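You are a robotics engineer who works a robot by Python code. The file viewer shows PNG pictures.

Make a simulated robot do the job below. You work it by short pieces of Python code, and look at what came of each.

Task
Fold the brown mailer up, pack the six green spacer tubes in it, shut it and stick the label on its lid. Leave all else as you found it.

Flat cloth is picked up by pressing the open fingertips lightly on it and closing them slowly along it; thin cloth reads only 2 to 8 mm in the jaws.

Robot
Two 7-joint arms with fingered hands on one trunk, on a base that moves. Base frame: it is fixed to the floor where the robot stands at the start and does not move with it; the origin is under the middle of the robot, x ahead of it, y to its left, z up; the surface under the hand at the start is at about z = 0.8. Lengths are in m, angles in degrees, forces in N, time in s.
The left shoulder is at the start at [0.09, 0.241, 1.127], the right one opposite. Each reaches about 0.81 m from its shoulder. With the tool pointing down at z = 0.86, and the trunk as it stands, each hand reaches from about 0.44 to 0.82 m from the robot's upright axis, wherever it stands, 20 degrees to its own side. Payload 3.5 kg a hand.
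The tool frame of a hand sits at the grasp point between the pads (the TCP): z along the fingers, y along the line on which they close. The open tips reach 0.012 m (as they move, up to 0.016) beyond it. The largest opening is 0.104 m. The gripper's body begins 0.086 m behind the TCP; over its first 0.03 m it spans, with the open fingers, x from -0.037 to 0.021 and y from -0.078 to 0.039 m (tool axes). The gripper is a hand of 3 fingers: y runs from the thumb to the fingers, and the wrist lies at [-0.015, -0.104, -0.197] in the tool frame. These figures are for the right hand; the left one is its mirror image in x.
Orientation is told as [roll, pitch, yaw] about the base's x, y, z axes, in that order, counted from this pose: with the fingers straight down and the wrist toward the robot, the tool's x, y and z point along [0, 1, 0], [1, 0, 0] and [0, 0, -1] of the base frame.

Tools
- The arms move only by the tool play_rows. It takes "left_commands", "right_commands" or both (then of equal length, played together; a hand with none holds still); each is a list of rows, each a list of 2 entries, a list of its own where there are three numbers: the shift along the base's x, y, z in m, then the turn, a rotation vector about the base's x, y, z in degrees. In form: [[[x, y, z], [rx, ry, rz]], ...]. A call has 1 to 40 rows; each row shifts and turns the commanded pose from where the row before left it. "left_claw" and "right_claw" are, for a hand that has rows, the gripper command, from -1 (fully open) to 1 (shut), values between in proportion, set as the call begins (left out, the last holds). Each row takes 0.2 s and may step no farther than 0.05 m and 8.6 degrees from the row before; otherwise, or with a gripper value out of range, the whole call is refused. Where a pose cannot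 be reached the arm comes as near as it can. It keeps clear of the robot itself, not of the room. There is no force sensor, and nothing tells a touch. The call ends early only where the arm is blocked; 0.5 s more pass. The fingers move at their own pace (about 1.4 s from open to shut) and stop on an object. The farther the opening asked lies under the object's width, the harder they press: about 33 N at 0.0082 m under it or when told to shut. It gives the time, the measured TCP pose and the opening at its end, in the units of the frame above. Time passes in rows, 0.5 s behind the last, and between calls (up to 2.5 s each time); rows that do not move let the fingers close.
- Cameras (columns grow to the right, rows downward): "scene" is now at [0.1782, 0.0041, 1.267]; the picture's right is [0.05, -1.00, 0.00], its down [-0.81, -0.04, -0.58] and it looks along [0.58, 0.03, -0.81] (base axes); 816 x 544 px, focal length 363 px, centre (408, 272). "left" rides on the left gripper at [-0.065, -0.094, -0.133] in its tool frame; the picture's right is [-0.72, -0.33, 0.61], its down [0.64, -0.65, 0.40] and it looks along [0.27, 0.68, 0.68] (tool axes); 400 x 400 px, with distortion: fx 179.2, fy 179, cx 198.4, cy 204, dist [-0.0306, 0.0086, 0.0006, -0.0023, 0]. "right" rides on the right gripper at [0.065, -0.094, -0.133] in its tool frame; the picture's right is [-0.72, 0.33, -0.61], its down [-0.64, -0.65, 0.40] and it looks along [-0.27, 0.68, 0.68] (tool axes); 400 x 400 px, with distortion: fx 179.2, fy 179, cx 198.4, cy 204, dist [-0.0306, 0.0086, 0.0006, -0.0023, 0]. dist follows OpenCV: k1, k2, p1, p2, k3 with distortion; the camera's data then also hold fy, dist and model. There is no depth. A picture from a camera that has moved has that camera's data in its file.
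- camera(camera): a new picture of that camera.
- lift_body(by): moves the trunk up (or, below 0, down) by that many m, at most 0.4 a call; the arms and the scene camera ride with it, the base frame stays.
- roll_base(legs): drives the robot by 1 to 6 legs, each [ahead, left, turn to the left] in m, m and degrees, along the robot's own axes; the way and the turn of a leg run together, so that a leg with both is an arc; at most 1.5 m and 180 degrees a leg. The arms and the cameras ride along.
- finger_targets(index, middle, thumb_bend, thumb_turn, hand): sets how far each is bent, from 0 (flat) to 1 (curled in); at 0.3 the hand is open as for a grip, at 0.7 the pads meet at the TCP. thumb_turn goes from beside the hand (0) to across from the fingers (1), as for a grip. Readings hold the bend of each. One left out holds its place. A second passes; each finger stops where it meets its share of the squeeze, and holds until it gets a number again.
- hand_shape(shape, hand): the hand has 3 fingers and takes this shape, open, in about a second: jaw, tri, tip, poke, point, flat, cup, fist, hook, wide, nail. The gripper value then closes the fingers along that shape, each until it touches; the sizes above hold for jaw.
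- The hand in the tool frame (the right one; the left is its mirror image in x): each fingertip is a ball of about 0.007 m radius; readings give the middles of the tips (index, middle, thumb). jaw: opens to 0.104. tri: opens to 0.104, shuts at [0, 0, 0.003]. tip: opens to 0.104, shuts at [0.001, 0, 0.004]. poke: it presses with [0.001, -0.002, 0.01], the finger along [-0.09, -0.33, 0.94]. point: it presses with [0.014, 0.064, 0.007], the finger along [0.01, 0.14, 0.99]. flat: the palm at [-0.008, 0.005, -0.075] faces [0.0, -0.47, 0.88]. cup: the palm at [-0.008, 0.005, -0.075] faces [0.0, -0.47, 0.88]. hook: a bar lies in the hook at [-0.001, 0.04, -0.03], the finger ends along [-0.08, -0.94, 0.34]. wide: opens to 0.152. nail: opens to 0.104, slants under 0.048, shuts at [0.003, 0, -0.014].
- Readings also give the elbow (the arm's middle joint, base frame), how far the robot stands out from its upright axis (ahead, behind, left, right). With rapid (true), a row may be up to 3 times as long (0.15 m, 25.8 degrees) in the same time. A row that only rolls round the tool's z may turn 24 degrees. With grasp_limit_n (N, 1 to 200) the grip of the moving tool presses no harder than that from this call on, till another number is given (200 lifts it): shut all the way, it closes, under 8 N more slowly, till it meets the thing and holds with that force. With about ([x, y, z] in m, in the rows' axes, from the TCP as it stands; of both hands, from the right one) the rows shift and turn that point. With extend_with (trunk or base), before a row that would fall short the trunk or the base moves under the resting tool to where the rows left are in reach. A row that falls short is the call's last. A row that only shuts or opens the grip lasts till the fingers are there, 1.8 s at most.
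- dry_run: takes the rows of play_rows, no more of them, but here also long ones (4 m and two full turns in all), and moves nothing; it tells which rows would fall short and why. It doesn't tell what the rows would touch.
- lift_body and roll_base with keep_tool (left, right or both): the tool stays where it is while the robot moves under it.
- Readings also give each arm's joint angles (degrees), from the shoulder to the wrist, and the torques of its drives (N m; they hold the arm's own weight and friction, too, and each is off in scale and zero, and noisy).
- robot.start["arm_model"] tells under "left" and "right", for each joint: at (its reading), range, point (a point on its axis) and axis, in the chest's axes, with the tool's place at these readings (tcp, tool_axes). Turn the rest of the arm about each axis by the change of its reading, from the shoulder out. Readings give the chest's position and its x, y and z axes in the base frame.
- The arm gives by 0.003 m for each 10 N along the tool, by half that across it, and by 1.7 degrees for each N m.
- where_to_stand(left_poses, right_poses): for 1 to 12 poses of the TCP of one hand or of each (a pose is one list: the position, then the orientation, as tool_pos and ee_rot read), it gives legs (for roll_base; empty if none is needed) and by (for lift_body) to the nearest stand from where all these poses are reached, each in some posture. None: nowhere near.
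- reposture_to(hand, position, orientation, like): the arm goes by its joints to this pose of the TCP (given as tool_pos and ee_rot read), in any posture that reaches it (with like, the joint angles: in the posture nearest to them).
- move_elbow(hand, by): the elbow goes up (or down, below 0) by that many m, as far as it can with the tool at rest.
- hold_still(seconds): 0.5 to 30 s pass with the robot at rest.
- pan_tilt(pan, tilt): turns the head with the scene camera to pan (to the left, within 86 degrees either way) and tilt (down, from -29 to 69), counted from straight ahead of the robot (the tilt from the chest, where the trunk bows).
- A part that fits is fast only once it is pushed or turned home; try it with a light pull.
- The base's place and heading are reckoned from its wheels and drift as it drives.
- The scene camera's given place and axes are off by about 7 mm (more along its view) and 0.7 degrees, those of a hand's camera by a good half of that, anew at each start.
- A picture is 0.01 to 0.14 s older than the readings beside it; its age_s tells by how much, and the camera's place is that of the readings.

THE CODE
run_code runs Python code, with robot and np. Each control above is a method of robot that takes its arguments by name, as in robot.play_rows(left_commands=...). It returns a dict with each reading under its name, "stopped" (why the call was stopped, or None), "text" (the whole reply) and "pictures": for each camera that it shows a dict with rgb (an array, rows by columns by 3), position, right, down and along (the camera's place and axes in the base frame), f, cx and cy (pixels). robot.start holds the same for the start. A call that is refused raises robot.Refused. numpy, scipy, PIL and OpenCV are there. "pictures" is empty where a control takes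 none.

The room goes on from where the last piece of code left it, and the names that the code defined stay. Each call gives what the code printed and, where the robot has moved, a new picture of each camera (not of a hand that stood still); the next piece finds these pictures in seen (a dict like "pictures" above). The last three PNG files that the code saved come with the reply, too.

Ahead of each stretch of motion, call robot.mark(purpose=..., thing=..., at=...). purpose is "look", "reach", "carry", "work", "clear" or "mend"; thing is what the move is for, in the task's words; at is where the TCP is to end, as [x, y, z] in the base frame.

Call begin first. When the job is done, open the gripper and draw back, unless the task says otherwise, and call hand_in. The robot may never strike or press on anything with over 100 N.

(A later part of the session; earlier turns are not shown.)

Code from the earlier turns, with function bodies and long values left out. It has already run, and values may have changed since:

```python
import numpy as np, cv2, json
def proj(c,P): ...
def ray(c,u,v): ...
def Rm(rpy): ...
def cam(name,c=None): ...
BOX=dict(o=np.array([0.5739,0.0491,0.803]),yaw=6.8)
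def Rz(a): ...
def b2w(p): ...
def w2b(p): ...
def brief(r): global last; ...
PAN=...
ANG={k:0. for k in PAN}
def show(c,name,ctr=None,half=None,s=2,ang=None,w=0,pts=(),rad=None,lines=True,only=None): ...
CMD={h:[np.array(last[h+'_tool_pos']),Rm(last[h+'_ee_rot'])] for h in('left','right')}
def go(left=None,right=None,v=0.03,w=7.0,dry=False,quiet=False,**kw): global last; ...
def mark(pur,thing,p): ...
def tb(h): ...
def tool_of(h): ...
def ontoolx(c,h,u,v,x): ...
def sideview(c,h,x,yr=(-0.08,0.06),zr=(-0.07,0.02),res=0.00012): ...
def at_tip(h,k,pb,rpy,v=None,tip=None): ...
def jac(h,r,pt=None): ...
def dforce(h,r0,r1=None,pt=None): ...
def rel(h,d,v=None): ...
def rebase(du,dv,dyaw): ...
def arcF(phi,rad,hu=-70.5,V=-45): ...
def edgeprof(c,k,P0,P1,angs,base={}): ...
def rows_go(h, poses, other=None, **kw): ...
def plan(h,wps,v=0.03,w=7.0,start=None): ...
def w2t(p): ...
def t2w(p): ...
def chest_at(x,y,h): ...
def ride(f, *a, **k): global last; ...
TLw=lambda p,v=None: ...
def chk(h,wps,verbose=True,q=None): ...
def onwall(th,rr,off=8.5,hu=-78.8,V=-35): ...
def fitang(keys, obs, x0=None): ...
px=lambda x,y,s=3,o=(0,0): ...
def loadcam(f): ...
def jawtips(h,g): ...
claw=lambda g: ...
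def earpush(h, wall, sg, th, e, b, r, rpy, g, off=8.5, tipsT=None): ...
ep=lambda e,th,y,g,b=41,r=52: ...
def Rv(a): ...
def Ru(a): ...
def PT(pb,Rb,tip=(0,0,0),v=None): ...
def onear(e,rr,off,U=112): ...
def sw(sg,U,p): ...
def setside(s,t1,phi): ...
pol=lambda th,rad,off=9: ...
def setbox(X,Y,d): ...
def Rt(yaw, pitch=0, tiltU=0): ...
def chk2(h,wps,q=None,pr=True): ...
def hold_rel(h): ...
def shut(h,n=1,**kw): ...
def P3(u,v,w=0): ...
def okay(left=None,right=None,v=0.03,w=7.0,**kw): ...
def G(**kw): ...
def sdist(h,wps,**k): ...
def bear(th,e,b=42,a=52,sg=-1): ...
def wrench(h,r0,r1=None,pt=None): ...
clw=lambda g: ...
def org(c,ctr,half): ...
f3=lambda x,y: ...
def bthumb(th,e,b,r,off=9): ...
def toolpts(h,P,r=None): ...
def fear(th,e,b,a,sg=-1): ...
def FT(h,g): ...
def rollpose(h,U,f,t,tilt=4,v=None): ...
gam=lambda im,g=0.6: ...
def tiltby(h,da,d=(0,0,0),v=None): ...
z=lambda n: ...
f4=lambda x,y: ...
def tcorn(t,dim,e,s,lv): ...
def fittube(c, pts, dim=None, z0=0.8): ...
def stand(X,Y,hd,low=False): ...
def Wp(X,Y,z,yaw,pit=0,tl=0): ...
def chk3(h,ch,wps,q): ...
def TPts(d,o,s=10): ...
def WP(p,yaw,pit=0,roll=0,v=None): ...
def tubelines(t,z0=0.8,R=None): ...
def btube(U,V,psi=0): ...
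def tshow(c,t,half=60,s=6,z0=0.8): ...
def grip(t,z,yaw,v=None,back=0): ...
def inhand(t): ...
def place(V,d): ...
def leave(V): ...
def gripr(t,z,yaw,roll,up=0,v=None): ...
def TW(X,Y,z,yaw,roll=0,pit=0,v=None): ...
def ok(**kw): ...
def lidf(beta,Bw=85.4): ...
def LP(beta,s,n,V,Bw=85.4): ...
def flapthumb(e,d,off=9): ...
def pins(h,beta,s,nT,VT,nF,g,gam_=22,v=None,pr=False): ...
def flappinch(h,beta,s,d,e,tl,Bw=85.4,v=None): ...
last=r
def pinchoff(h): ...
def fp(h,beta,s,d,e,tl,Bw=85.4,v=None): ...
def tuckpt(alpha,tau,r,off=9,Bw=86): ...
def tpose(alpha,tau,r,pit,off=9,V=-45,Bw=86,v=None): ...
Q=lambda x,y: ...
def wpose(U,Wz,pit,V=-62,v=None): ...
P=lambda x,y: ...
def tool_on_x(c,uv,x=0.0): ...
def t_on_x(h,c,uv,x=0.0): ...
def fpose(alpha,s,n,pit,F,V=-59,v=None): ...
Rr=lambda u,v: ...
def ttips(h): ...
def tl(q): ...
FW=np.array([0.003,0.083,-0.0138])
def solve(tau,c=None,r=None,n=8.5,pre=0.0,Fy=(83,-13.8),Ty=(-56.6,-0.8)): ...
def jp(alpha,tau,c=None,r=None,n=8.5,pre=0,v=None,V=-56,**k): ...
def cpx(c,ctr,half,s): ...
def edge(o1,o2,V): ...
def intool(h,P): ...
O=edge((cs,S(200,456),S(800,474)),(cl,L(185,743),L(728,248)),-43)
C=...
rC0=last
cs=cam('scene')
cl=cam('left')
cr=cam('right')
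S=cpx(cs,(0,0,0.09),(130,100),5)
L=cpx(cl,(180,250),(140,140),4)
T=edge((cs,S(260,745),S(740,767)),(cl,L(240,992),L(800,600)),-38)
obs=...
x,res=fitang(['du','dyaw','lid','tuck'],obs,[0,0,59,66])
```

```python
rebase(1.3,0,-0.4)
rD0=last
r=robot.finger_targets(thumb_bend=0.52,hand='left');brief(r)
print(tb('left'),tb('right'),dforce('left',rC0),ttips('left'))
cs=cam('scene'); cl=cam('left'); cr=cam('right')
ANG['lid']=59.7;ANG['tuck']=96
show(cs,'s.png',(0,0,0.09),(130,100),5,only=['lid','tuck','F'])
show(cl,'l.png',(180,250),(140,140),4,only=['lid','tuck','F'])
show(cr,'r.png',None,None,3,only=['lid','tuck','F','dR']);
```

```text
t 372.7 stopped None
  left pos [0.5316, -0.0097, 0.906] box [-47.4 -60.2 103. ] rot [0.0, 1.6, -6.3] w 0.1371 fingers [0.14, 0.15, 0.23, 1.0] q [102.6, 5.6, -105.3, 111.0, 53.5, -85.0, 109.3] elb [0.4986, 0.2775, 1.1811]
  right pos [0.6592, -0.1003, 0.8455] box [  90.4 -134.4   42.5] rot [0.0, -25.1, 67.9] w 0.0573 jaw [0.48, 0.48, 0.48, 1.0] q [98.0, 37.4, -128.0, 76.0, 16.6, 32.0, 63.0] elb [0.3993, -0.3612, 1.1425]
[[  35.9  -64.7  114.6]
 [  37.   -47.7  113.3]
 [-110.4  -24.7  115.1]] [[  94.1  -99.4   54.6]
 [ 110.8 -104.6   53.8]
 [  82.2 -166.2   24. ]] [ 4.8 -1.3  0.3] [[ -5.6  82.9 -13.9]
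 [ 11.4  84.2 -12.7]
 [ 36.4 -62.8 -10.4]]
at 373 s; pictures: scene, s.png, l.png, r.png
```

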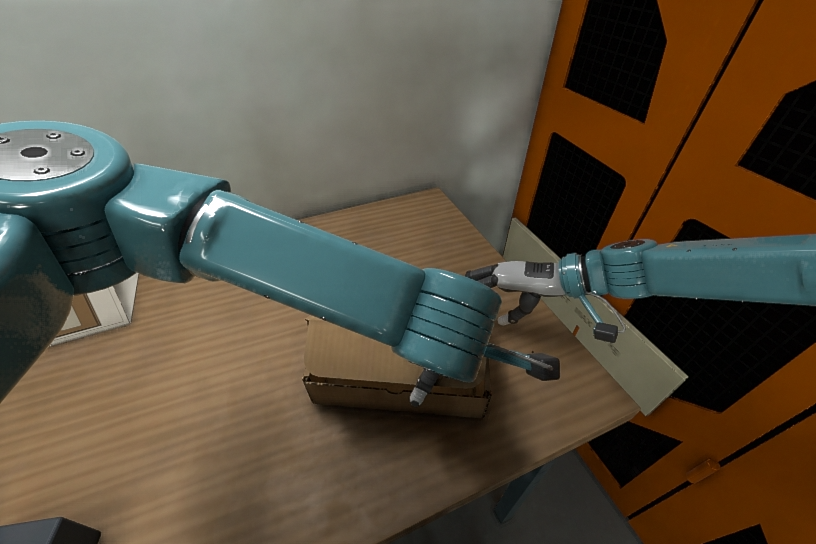

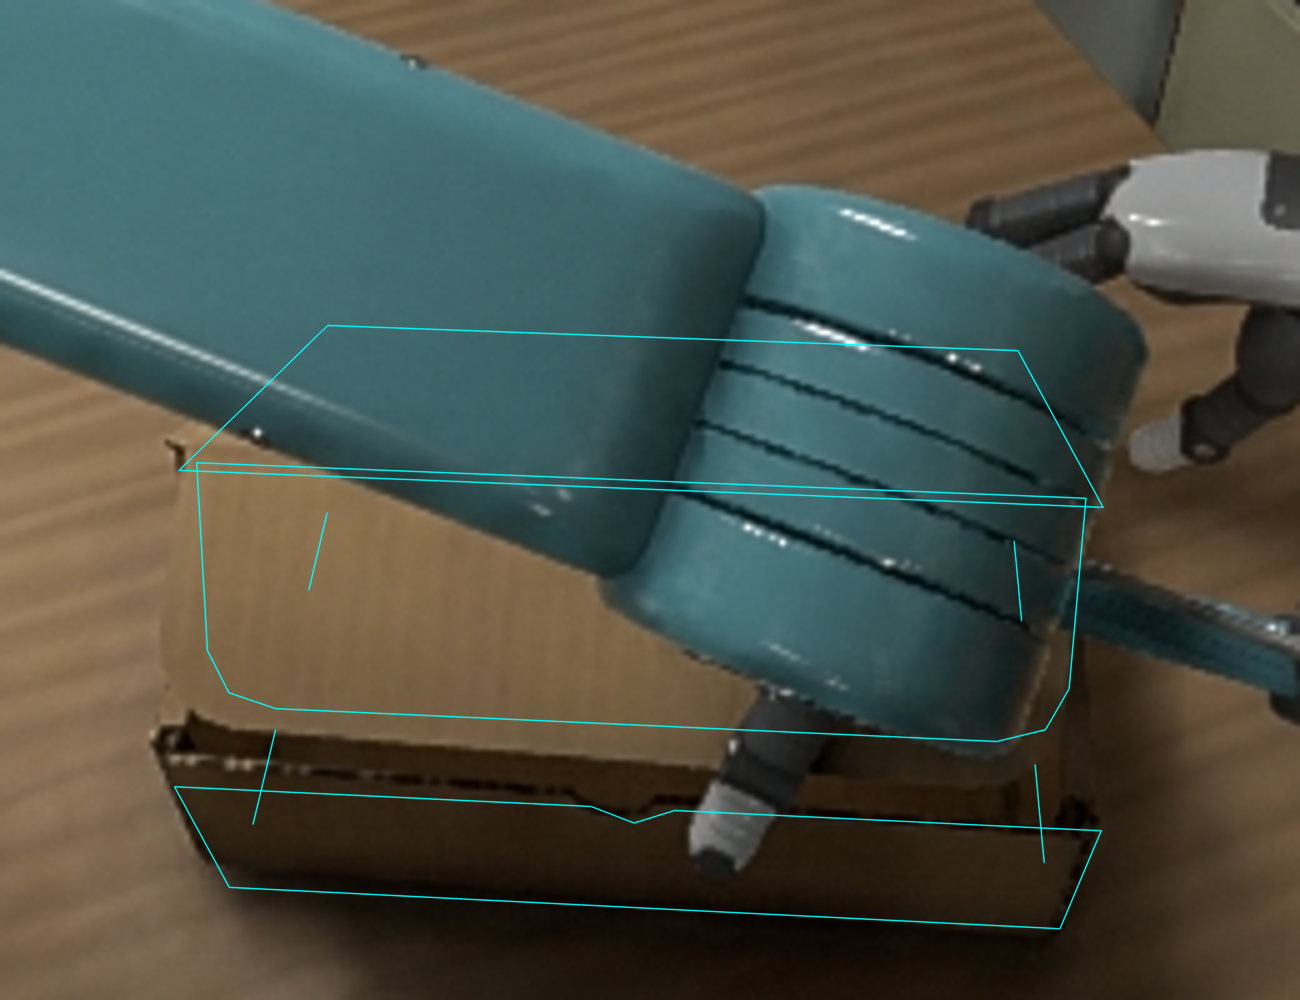

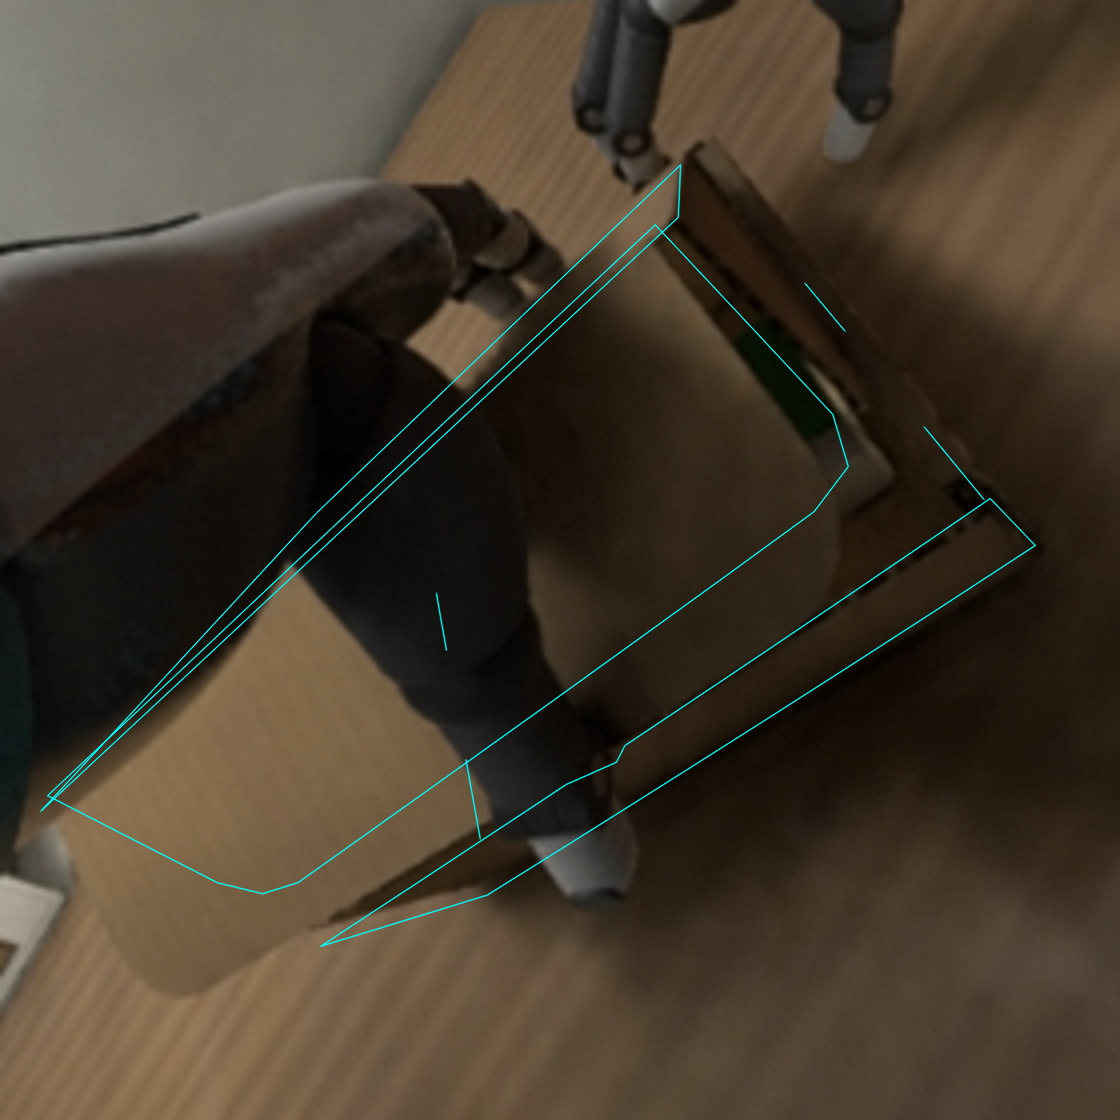

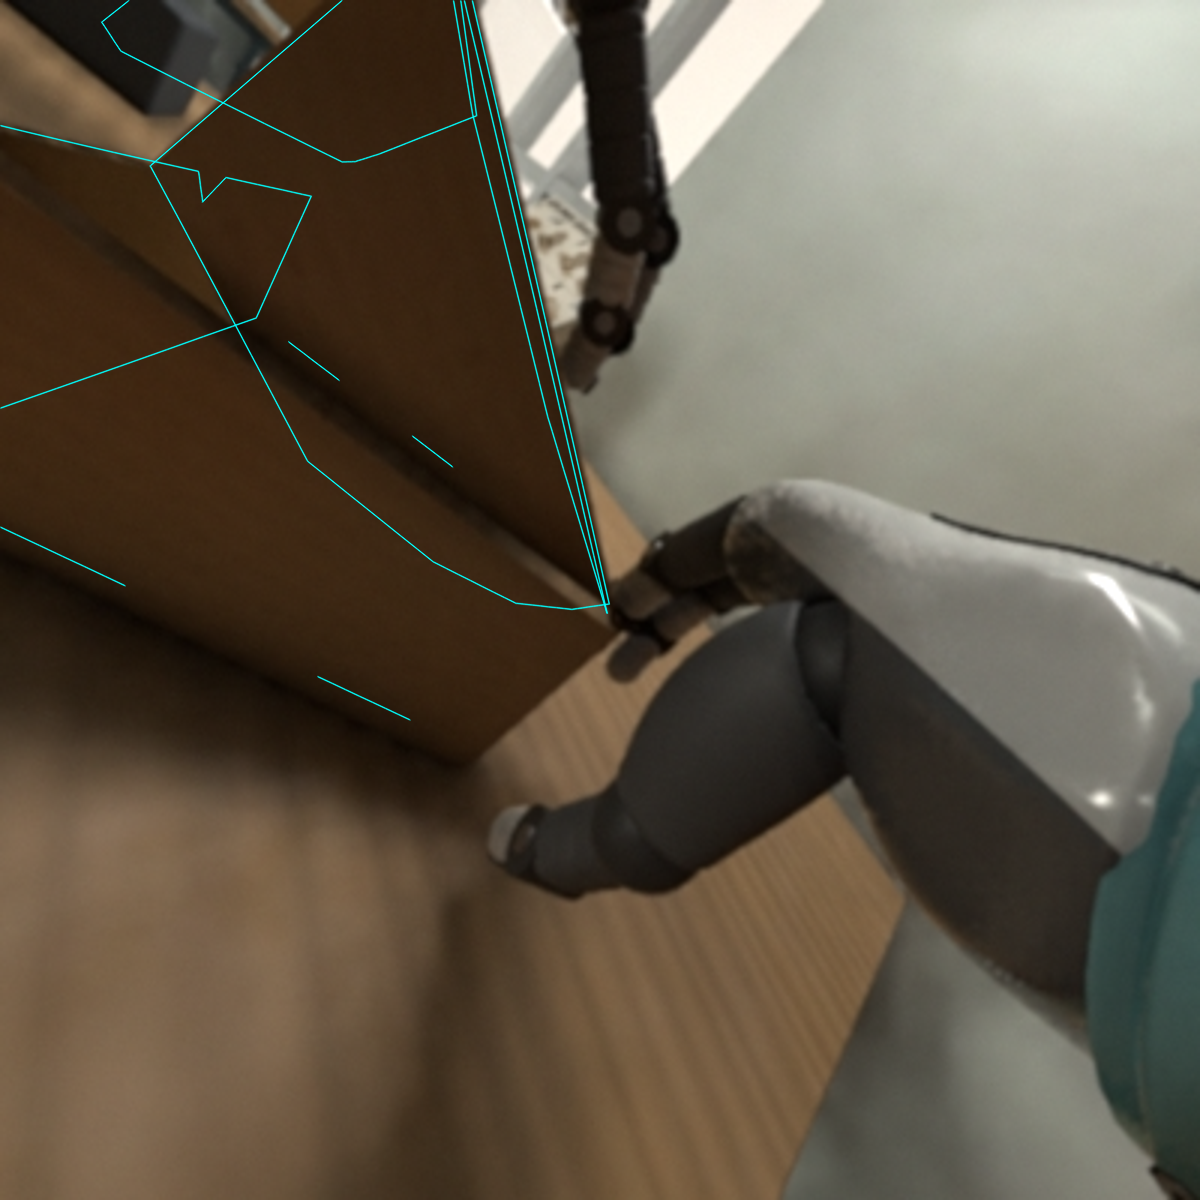

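```python
S=cpx(cs,(0,0,0.09),(130,100),5);L=cpx(cl,(180,250),(140,140),4)
obs=[(cs,'F',(-151.7,122.3,0),S(168,760)),(cs,'F',(-151.7,-122.3,0),S(1088,828)),(cs,'F',(-142,0,0),S(618,812)),
(cs,'lid',(305.7,114,0),S(166,443)),(cs,'tuck',(374,93,0),S(235,727)),
(cl,'F',(-151.7,122.3,0),L(305,930)),(cl,'lid',(305.7,-114,0),L(678,222)),(cl,'tuck',(374,93,0),L(215,988)),(cl,'tuck',(374,-93,0),L(810,615)),
(cr,'lid',(151.7,-114,0),Rr(607,607))]
x,res=fitang(['du','dv','dyaw','lid','tuck'],obs,[0,0,-2,59,70]);print(x,res.reshape(-1,2).tolist())
rebase(x['du'],x['dv'],x['dyaw']);ANG['lid']=x['lid'];ANG['tuck']=x['tuck']
print(BOX,tb('left'),tb('right'))
al=94-x['lid'];T0=tuckpt(al,x['tuck'],68,0)+[0,-25,0];print(al,T0,intool('left',b2w(T0/1000)))
Tt=intool('left',b2w(T0/1000))/1000
def chainpos(T):
    H=lidf(0,86)[0];d=np.array([H[0]-T[0],T[2]-H[2]]);D=np.linalg.norm(d)
    tau=np.degrees(np.arccos((D*D-154**2-68**2)/(2*154*68)))
    return np.degrees(np.arctan2(d[1],d[0]))+np.degrees(np.arcsin(68*np.sin(np.radians(tau))/D)),tau
FJ=np.array([0.003,0.059,0.004])
def jj(alpha,tau,r,n=8.5,pre=0,v=None,V=-62,g=104):
    y=g/2+7;d,ang=solve(tau,None,r,n,pre,Fy=(y,4),Ty=(-y-1,2));return fpose(alpha,154-d,n,alpha-ang,np.array([0.003,y/1000,0.004]),V=V,v=v)
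for a in [(35,90,62),(35,96,62),(35,96,55),(33,96,60)]:
    p,R=jj(*a)[:2];T=w2b(p+R@Tt)*1000;print(a,(w2b(p)*1000).round(),np.round(solve(a[1],None,a[2],Fy=(59,4),Ty=(-60,2)),1),T.round(),np.round(chainpos(T),1),(w2b(p+R@FW)*1000).round())
```

```text
{'du': np.float64(2.6), 'dv': np.float64(1.1), 'dyaw': np.float64(-1.8), 'lid': np.float64(59.7), 'tuck': np.float64(68.1)} [[-0.2, 0.7], [-0.2, 1.2], [0.5, 0.2], [1.9, 1.4], [-1.7, 1.0], [1.9, -0.8], [-2.2, 1.9], [-1.1, -0.8], [0.8, -1.2], [-0.6, 2.3]]
{'o': array([0.5887847 , 0.04498257, 0.803     ]), 'yaw': np.float64(-8.9)} [[  35.4  -64.7  114.6]
 [  35.9  -47.6  113.3]
 [-112.1  -29.3  115.1]] [[  94.6  -97.5   54.6]
 [ 111.5 -102.3   53.8]
 [  84.8 -164.7   24. ]]
34.3 [-99.84083433 -25.         120.17732895] [ 40.2 -50.5 -15.8]
(35, 90, 62) [-25. -65. 118.] [87.4 37.3] [-76. -25. 132.] [44.2 87.5] [ 57. -62. 135.]
(35, 96, 62) [-20. -65. 114.] [93.5 37.6] [-71. -25. 128.] [44.3 93.1] [ 62. -62. 132.]
(35, 96, 55) [-16. -65. 116.] [97.6 33.5] [-66. -25. 133.] [47.  95.3] [ 67. -62. 128.]
(33, 96, 60) [-20. -65. 111.] [94.7 36.4] [-72. -25. 124.] [43.1 93.8] [ 62. -62. 130.]
at 373 s; pictures: none, as the robot has not moved
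```

```python
D1=[jj(32,96,61,V=-56)]
p,R=D1[0][:2];T=w2b(p+R@Tt)*1000;print(T.round(),np.round(chainpos(T),1))
mark('work','tuck flap of the mailer',D1[-1][0])
G(left=D1,v=0.006,w=2.5)
print(tb('left'),tb('right'),dforce('left',rC0),ttips('left'))
cs=cam('scene'); cl=cam('left'); cr=cam('right')
ANG['lid']=94-41;ANG['tuck']=90
show(cs,'s.png',(0,0,0.09),(130,100),5,only=['lid','tuck','F'])
show(cl,'l.png',(180,250),(140,140),4,only=['lid','tuck','F'])
show(cr,'r.png',None,None,3,only=['lid','tuck','F','dR']);
```

```text
[-73. -19. 120.] [41.7 93.4]
t 374.2 stopped None
  left pos [0.5531, -0.0109, 0.9129] box [-26.6 -60.7 109.9] rot [-0.2, -4.5, -8.4] w 0.1377 fingers [0.15, 0.17, 0.16, 1.0] q [104.5, 6.0, -107.5, 111.6, 47.7, -83.5, 109.7] elb [0.4963, 0.2841, 1.1863]
  right pos [0.6588, -0.0999, 0.8456] box [  91.6 -132.3   42.6] rot [0.0, -25.1, 67.8] w 0.058 jaw [0.47, 0.48, 0.48, 1.0] q [98.1, 37.4, -128.0, 76.1, 16.6, 31.9, 63.1] elb [0.3998, -0.3645, 1.1429]
  err left [-5.1 -1.7  0.9] [-0.1  0.5  0.5]
[[ 53.  -65.1 129.3]
 [ 54.4 -48.3 127.3]
 [-92.8 -25.6 115. ]] [[  93.6  -96.7   55.2]
 [ 111.1 -102.    53.9]
 [  84.3 -164.4   24.1]] [ 6.4 -0.4  1.4] [[ -5.1  80.8 -13.1]
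 [ 11.7  82.2 -11. ]
 [ 35.7 -65.3 -10.4]]
at 374 s; pictures: scene, left, s.png, l.png, r.png
```

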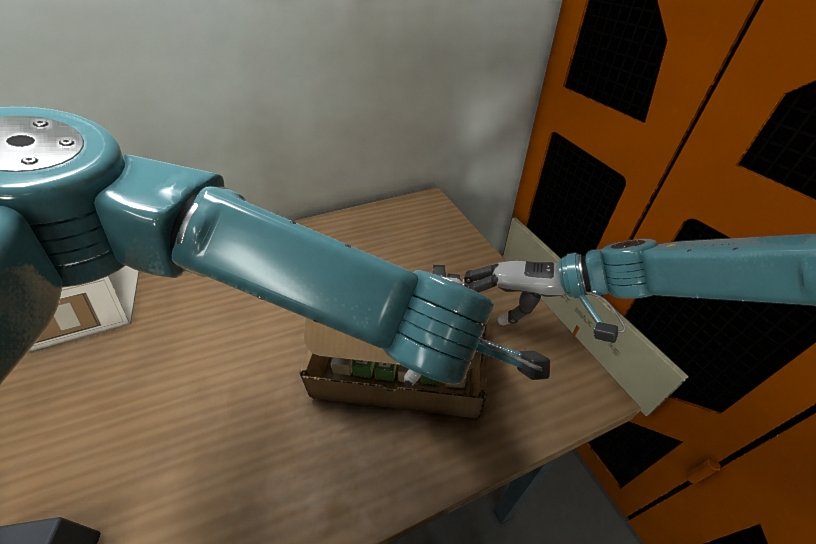

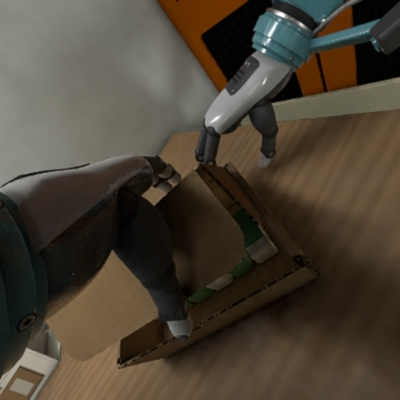

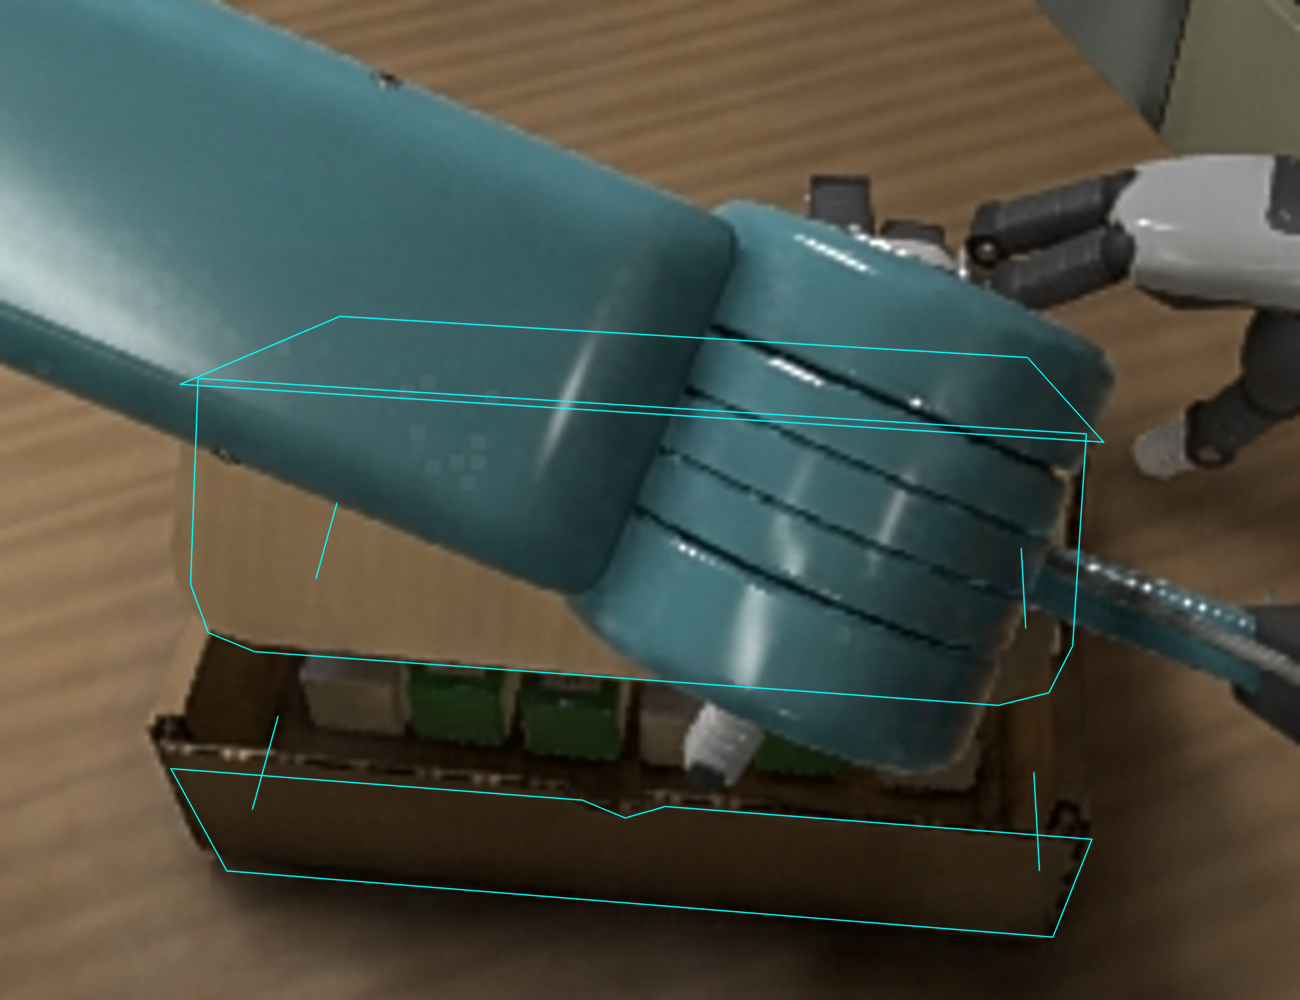

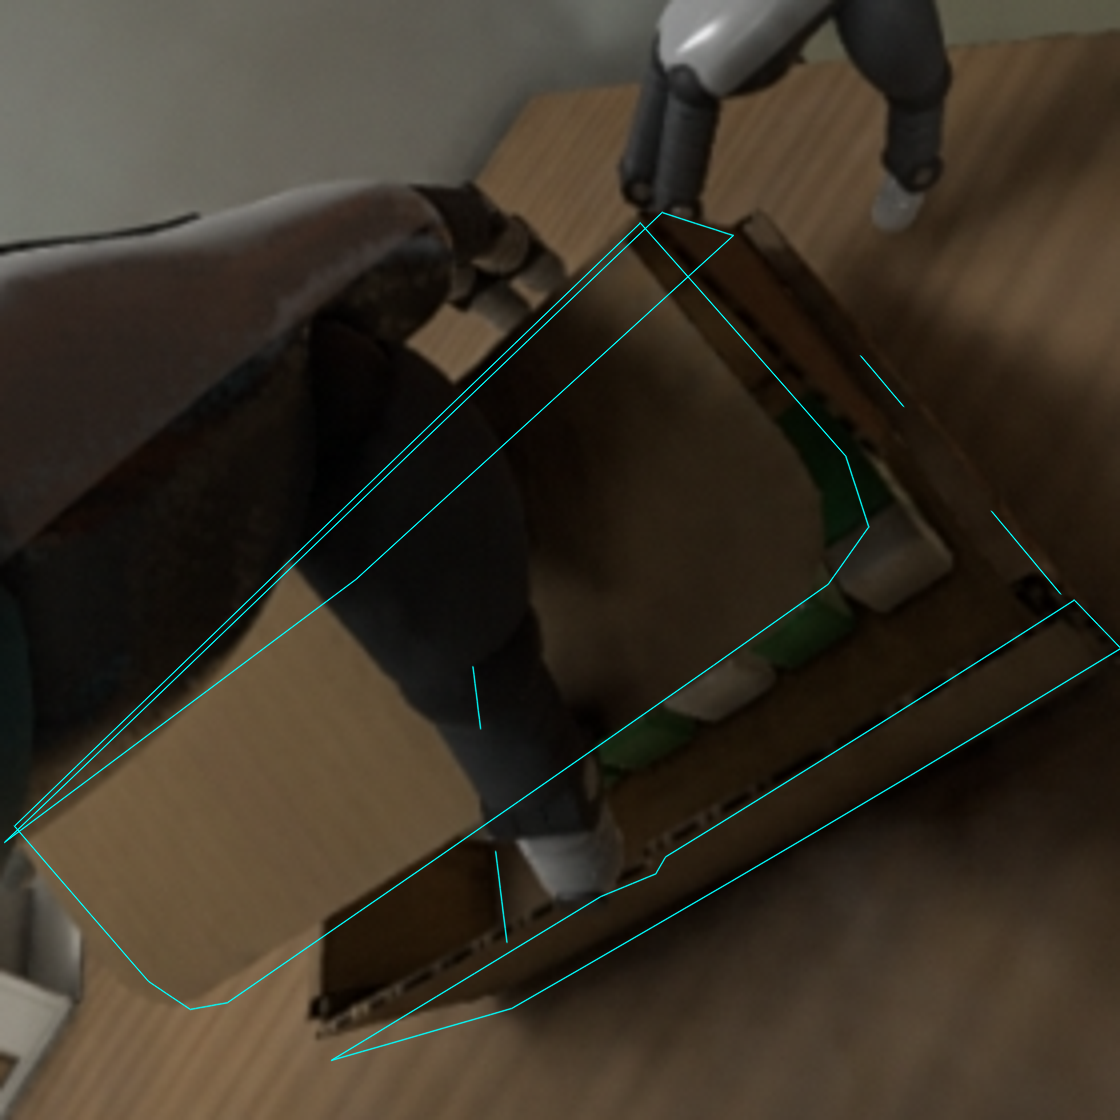

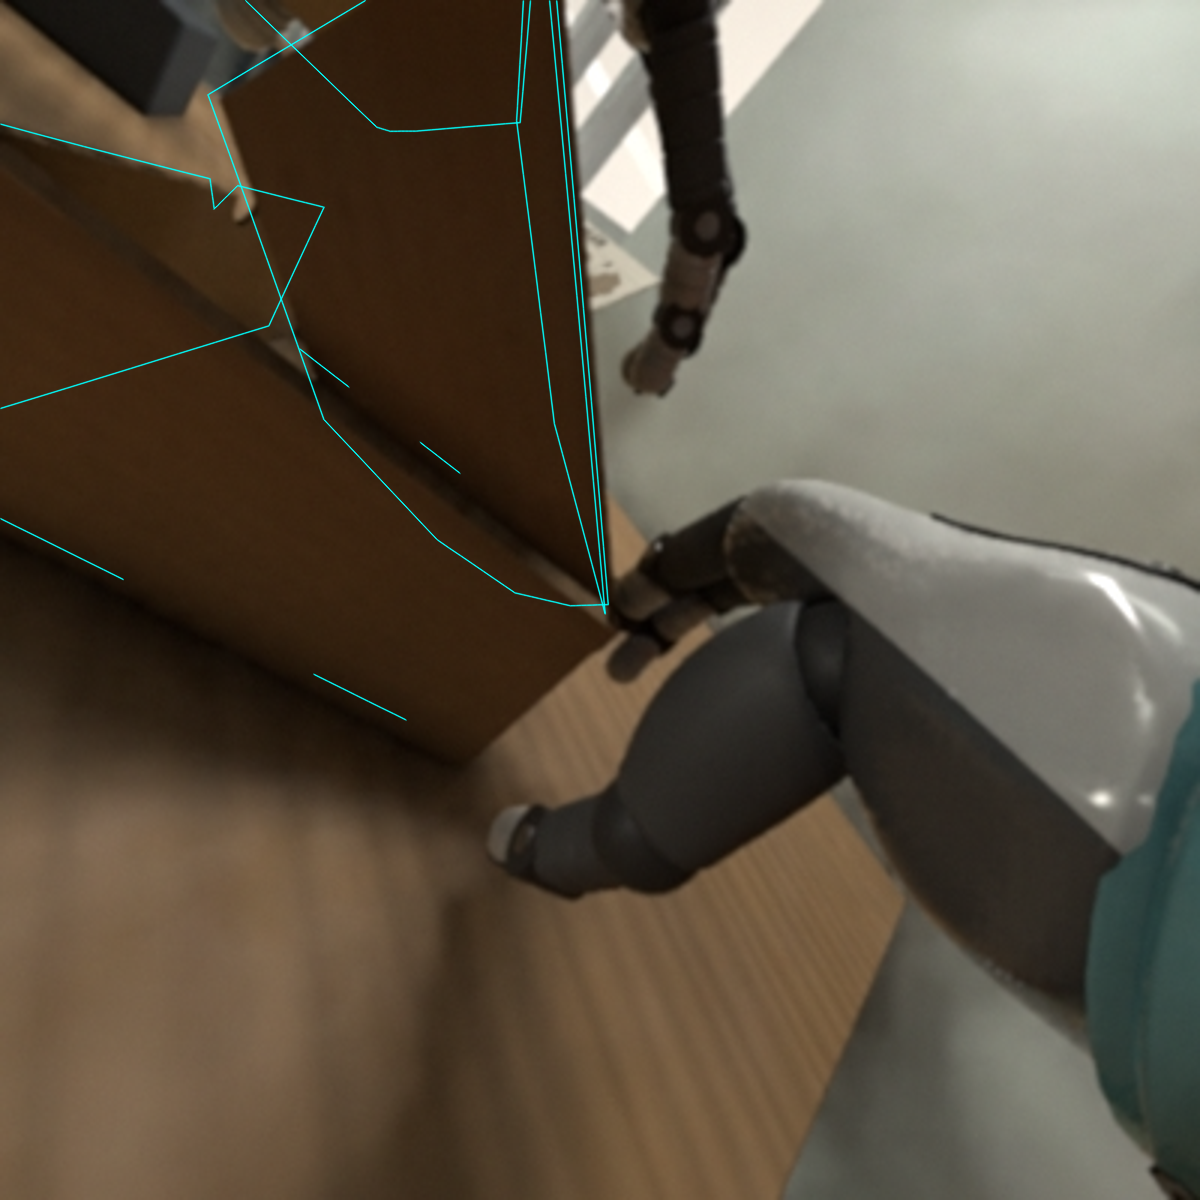

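```python
S=cpx(cs,(0,0,0.09),(130,100),5);L=cpx(cl,(180,250),(140,140),4)
obs=[(cs,'F',(-151.7,122.3,0),S(163,747)),(cs,'F',(-151.7,-122.3,0),S(1075,836)),(cs,'F',(-142,0,0),S(606,810)),
(cs,'tuck',(374,93,0),S(232,641)),
(cl,'F',(-151.7,122.3,0),L(320,1033)),(cl,'F',(-151.7,-122.3,0),L(1062,615)),(cl,'lid',(305.7,-114,0),L(645,218)),(cl,'tuck',(374,93,0),L(205,992)),(cl,'tuck',(374,-93,0),L(790,615)),
(cr,'lid',(151.7,-114,0),Rr(607,607)),(cr,'F',(-142,0,0),Rr(243,220))]
x,res=fitang(['du','dv','dyaw','lid','tuck'],obs,[0,0,-2,52,85]);print(x,res.reshape(-1,2).tolist())
rebase(x['du'],x['dv'],x['dyaw']);ANG['lid']=x['lid'];ANG['tuck']=x['tuck']
print(BOX,tb('left'),tb('right'))
al=94-x['lid'];T0=tuckpt(al,x['tuck'],68,0)+[0,-25,0];print(al,T0,intool('left',b2w(T0/1000)))
print(w2b(CMD['left'][0])*1000,w2b(np.array(last['left_tool_pos']))*1000, w2t(BOX['o']))
```

```text
{'du': np.float64(3.7), 'dv': np.float64(2.5), 'dyaw': np.float64(-1.9), 'lid': np.float64(52.7), 'tuck': np.float64(85.7)} [[-0.6, -1.3], [-0.9, 0.4], [0.2, -1.4], [0.5, -2.3], [0.3, -0.1], [-2.6, 0.1], [-0.6, 1.6], [-1.1, 0.9], [2.5, -1.6], [-0.8, 2.1], [-4.0, -0.6]]
{'o': array([0.59282692, 0.04688004, 0.803     ]), 'yaw': np.float64(-10.8)} [[ 51.5 -65.9 129.3]
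 [ 52.3 -49.1 127.3]
 [-95.5 -31.3 115. ]] [[  93.2  -96.2   55.2]
 [ 110.8 -100.8   53.9]
 [  86.1 -164.1   24.1]]
41.3 [-80.39357184 -25.         125.28556898] [ 41.3 -49.1 -19.4]
[-23.14695747 -62.30169398 108.97349231] [-28.19635174 -64.20067897 109.9       ] [0.21210403 0.29818769 0.003     ]
at 374 s; pictures: none, as the robot has not moved
```

```python
G(left=[rel('left',(4,3,2))],v=0.0014,left_claw=clw(104))
print(tb('left'),tb('right'),dforce('left',rC0),ttips('left'))
cs=cam('scene'); cl=cam('left'); cr=cam('right')
ANG['lid']=94-33;ANG['tuck']=94
show(cs,'s.png',(0,0,0.09),(130,100),5,only=['lid','tuck','F'])
show(cl,'l.png',(180,250),(140,140),4,only=['lid','tuck','F'])
show(cr,'r.png',None,None,3,only=['lid','tuck','F','dR']);
```

```text
t 375.8 stopped None
  left pos [0.5579, -0.0083, 0.9146] box [-24.  -60.7 111.6] rot [-0.1, -4.9, -9.1] w 0.1161 wide [0.27, 0.26, 0.31, 0.98] q [104.7, 7.0, -107.6, 111.5, 47.2, -82.6, 108.5] elb [0.4965, 0.2874, 1.1873]
  right pos [0.6589, -0.0995, 0.8458] box [  92.3 -131.4   42.8] rot [0.1, -25.1, 67.9] w 0.0579 jaw [0.47, 0.48, 0.48, 1.0] q [98.2, 37.4, -128.0, 76.1, 16.6, 32.0, 63.1] elb [0.3998, -0.3645, 1.1429]
  err left [-4.8 -1.4  0.6] [-0.1  0.1 -0.2]
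[[ 41.9 -64.3 121. ]
 [ 41.9 -47.2 118.4]
 [-79.3 -60.5 104.2]] [[  92.6  -96.8   54.4]
 [ 110.8 -100.4   54.1]
 [  86.2 -163.7   24.3]] [ 4.8 -1.   1.8] [[ -5.5  66.3  -3.7]
 [ 11.6  66.6  -1.1]
 [  1.9 -55.7   2.6]]
at 376 s; pictures: scene, left, s.png, l.png, r.png
```

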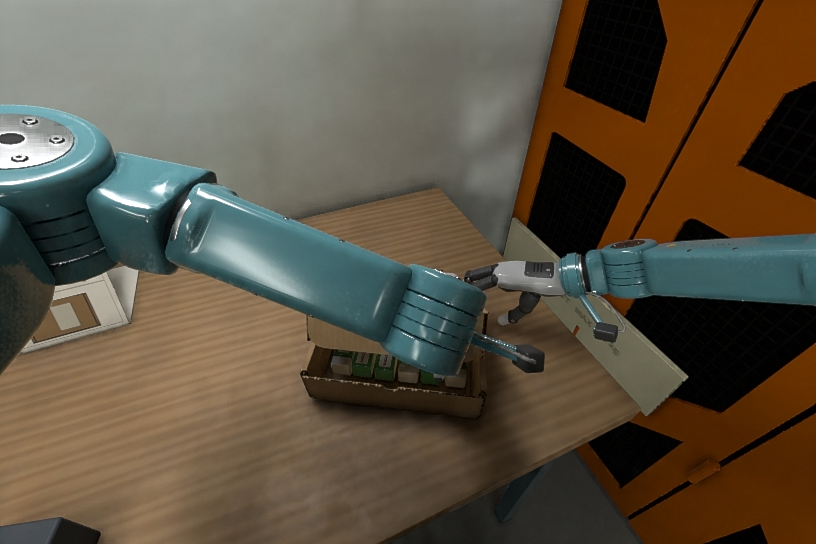

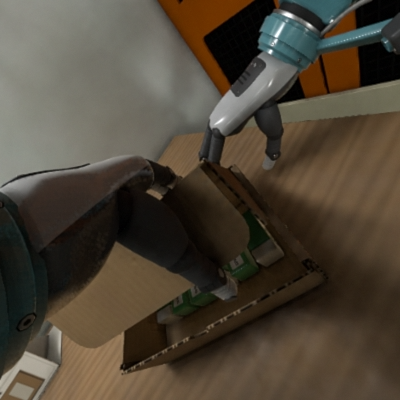

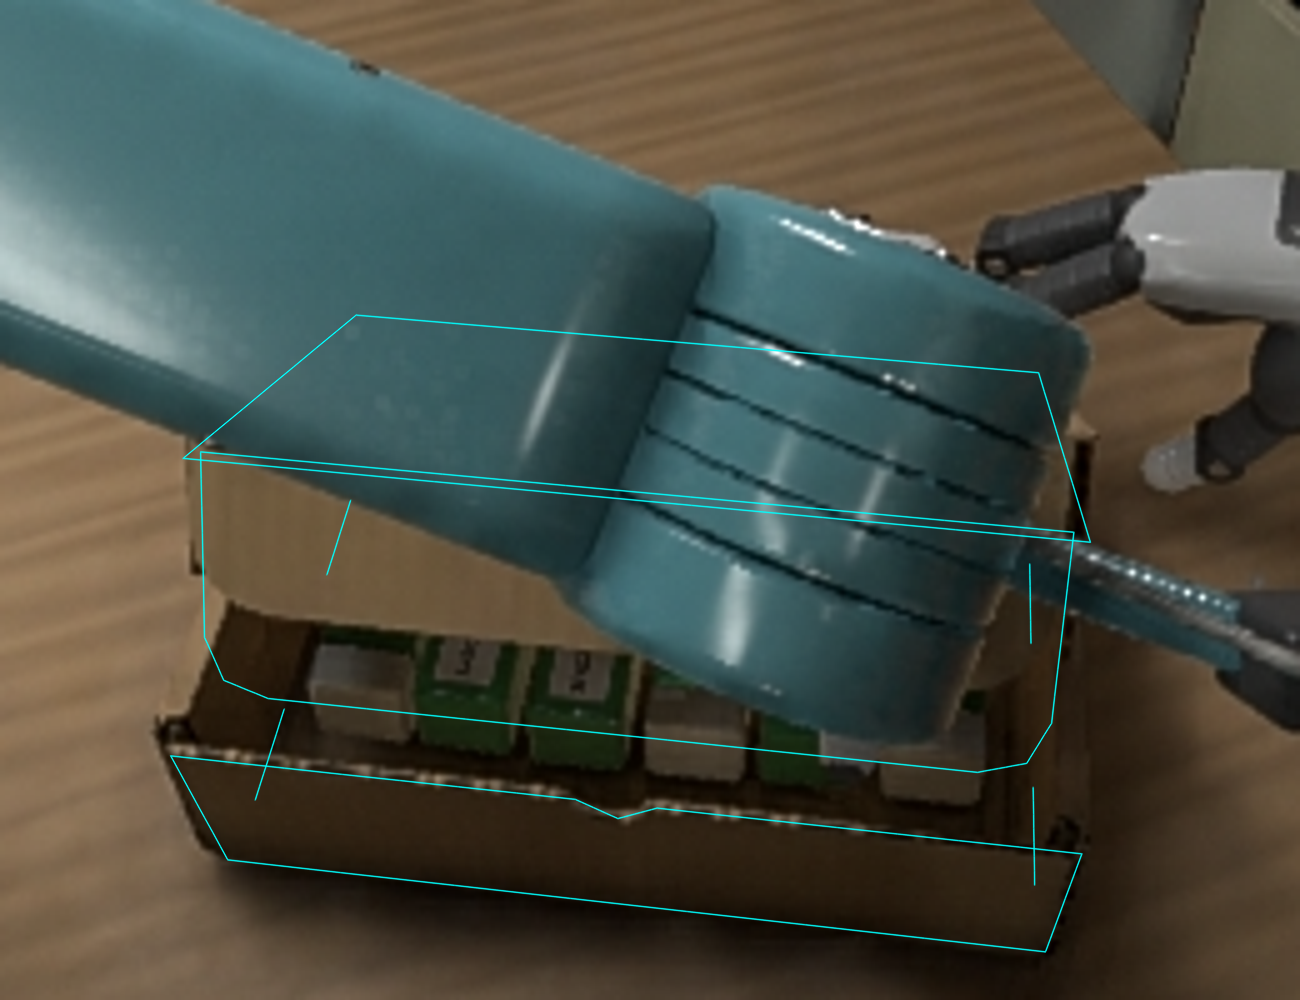

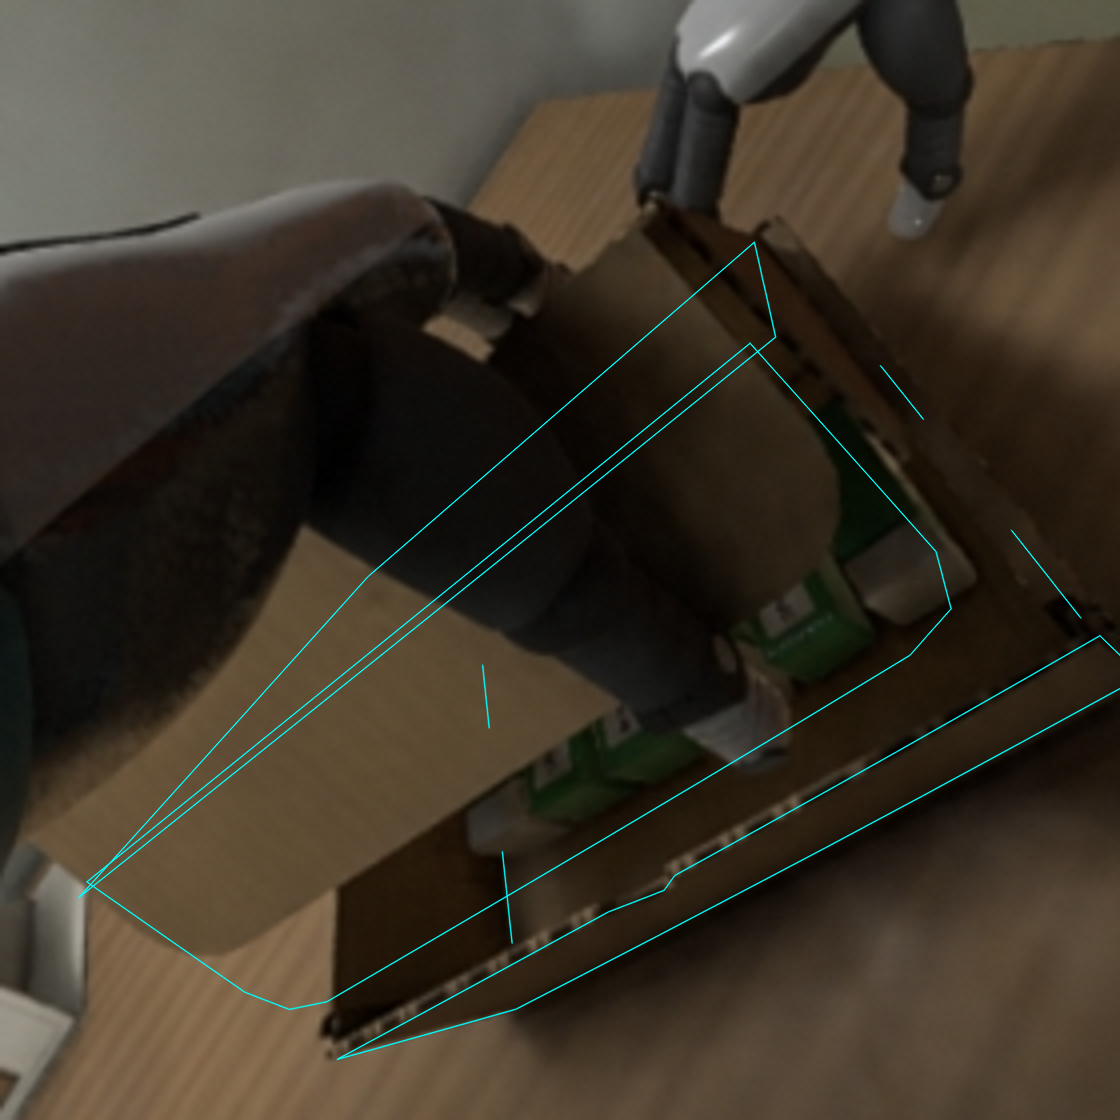

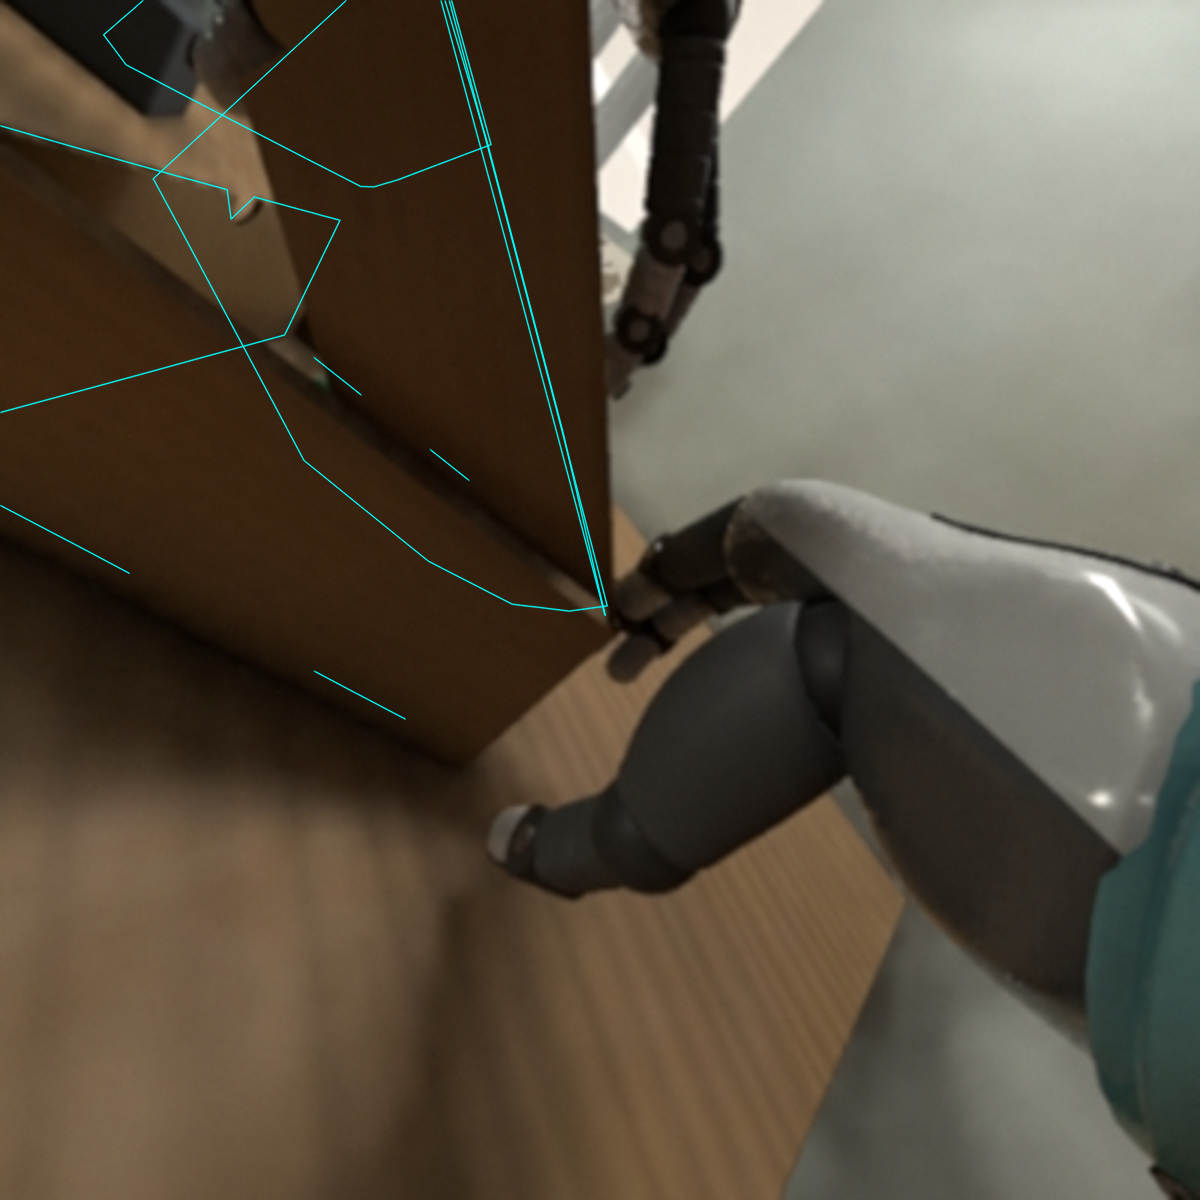

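```python
S=cpx(cs,(0,0,0.09),(130,100),5);L=cpx(cl,(180,250),(140,140),4)
obs=[(cs,'F',(-151.7,122.3,0),S(168,750)),(cs,'F',(-151.7,-122.3,0),S(1075,850)),(cs,'F',(-142,0,0),S(612,815)),
(cs,'tuck',(374,93,0),S(262,612)),(cs,'lid',(305.7,-114,0),S(1098,437)),
(cl,'F',(-151.7,122.3,0),L(332,1053)),(cl,'F',(-151.7,-122.3,0),L(1092,640)),(cl,'lid',(305.7,-114,0),L(660,200)),(cl,'tuck',(374,93,0),L(240,948)),(cl,'tuck',(374,-93,0),L(795,585)),
(cr,'lid',(151.7,-114,0),Rr(610,607)),(cr,'F',(-142,0,0),Rr(243,222))]
x,res=fitang(['du','dv','dyaw','lid','tuck'],obs,[0,0,0,52,95]);print(x,res.reshape(-1,2).tolist())
rebase(x['du'],x['dv'],x['dyaw']);ANG['lid']=x['lid'];ANG['tuck']=x['tuck']
print(BOX,tb('left'),tb('right'))
al=94-x['lid'];T0=tuckpt(al,x['tuck'],68,0)+[0,-60,0];print(al,T0,intool('left',b2w(T0/1000)),tuckpt(al,0,0,0),intool('left',b2w((tuckpt(al,0,0,0)+[0,-60,0])/1000)))
H,e1,nv=lidf(180-al,86);print([( (q-H)@e1,(q-H)@-nv) for q in tb('left')])
print(edge((cs,S(262,612),S(600,647)),(cl,L(240,948),L(795,585)),-60), w2b(edge((cs,S(262,612),S(600,647)),(cl,L(240,948),L(795,585)),-60)))
print(PAN['dL'])
show(cs,'s.png',(0,0,0.09),(130,100),5,only=['lid','tuck','F','dL','dR'])
show(cl,'l.png',(200,250),(150,140),4,only=['lid','tuck','F','dR']);
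```

```text
{'du': np.float64(1.3), 'dv': np.float64(1.4), 'dyaw': np.float64(-0.5), 'lid': np.float64(50.6), 'tuck': np.float64(97.6)} [[-0.5, -0.7], [-0.4, 0.3], [-0.3, -0.5], [-1.0, -2.2], [-0.8, -1.8], [0.3, -0.6], [-0.8, -0.1], [-1.3, 2.9], [-1.4, 0.9], [4.4, -2.7], [-1.7, 2.2], [-2.1, -0.0]]
{'o': array([0.59436623, 0.04801165, 0.803     ]), 'yaw': np.float64(-11.3)} [[ 41.2 -65.3 121. ]
 [ 41.  -48.2 118.4]
 [-80.  -62.6 104.2]] [[  92.2  -97.4   54.4]
 [ 110.3 -100.8   54.1]
 [  86.3 -164.3   24.3]]
43.4 [-67.78437429 -60.         121.88155624] [  4.  -41.9 -13.9] [-28.00725239   0.         177.03389593] [  2.4   2.4 -65.5]
[(np.float64(65.21557328960519), np.float64(6.838629279741355)), (np.float64(63.5744606957079), np.float64(4.812117633055932)), (np.float64(141.73335322977314), np.float64(-88.64283150206712))]
[ 0.53332388 -0.000977    0.89382231] [-0.05025988 -0.06        0.09082231]
([(154, 114), (156, 126), (164, 142), (185, 160), (220, 178), (277, 178), (299, 114)], 'lid', (0, 114), (1, 0))
at 376 s; pictures: s.png, l.png
```

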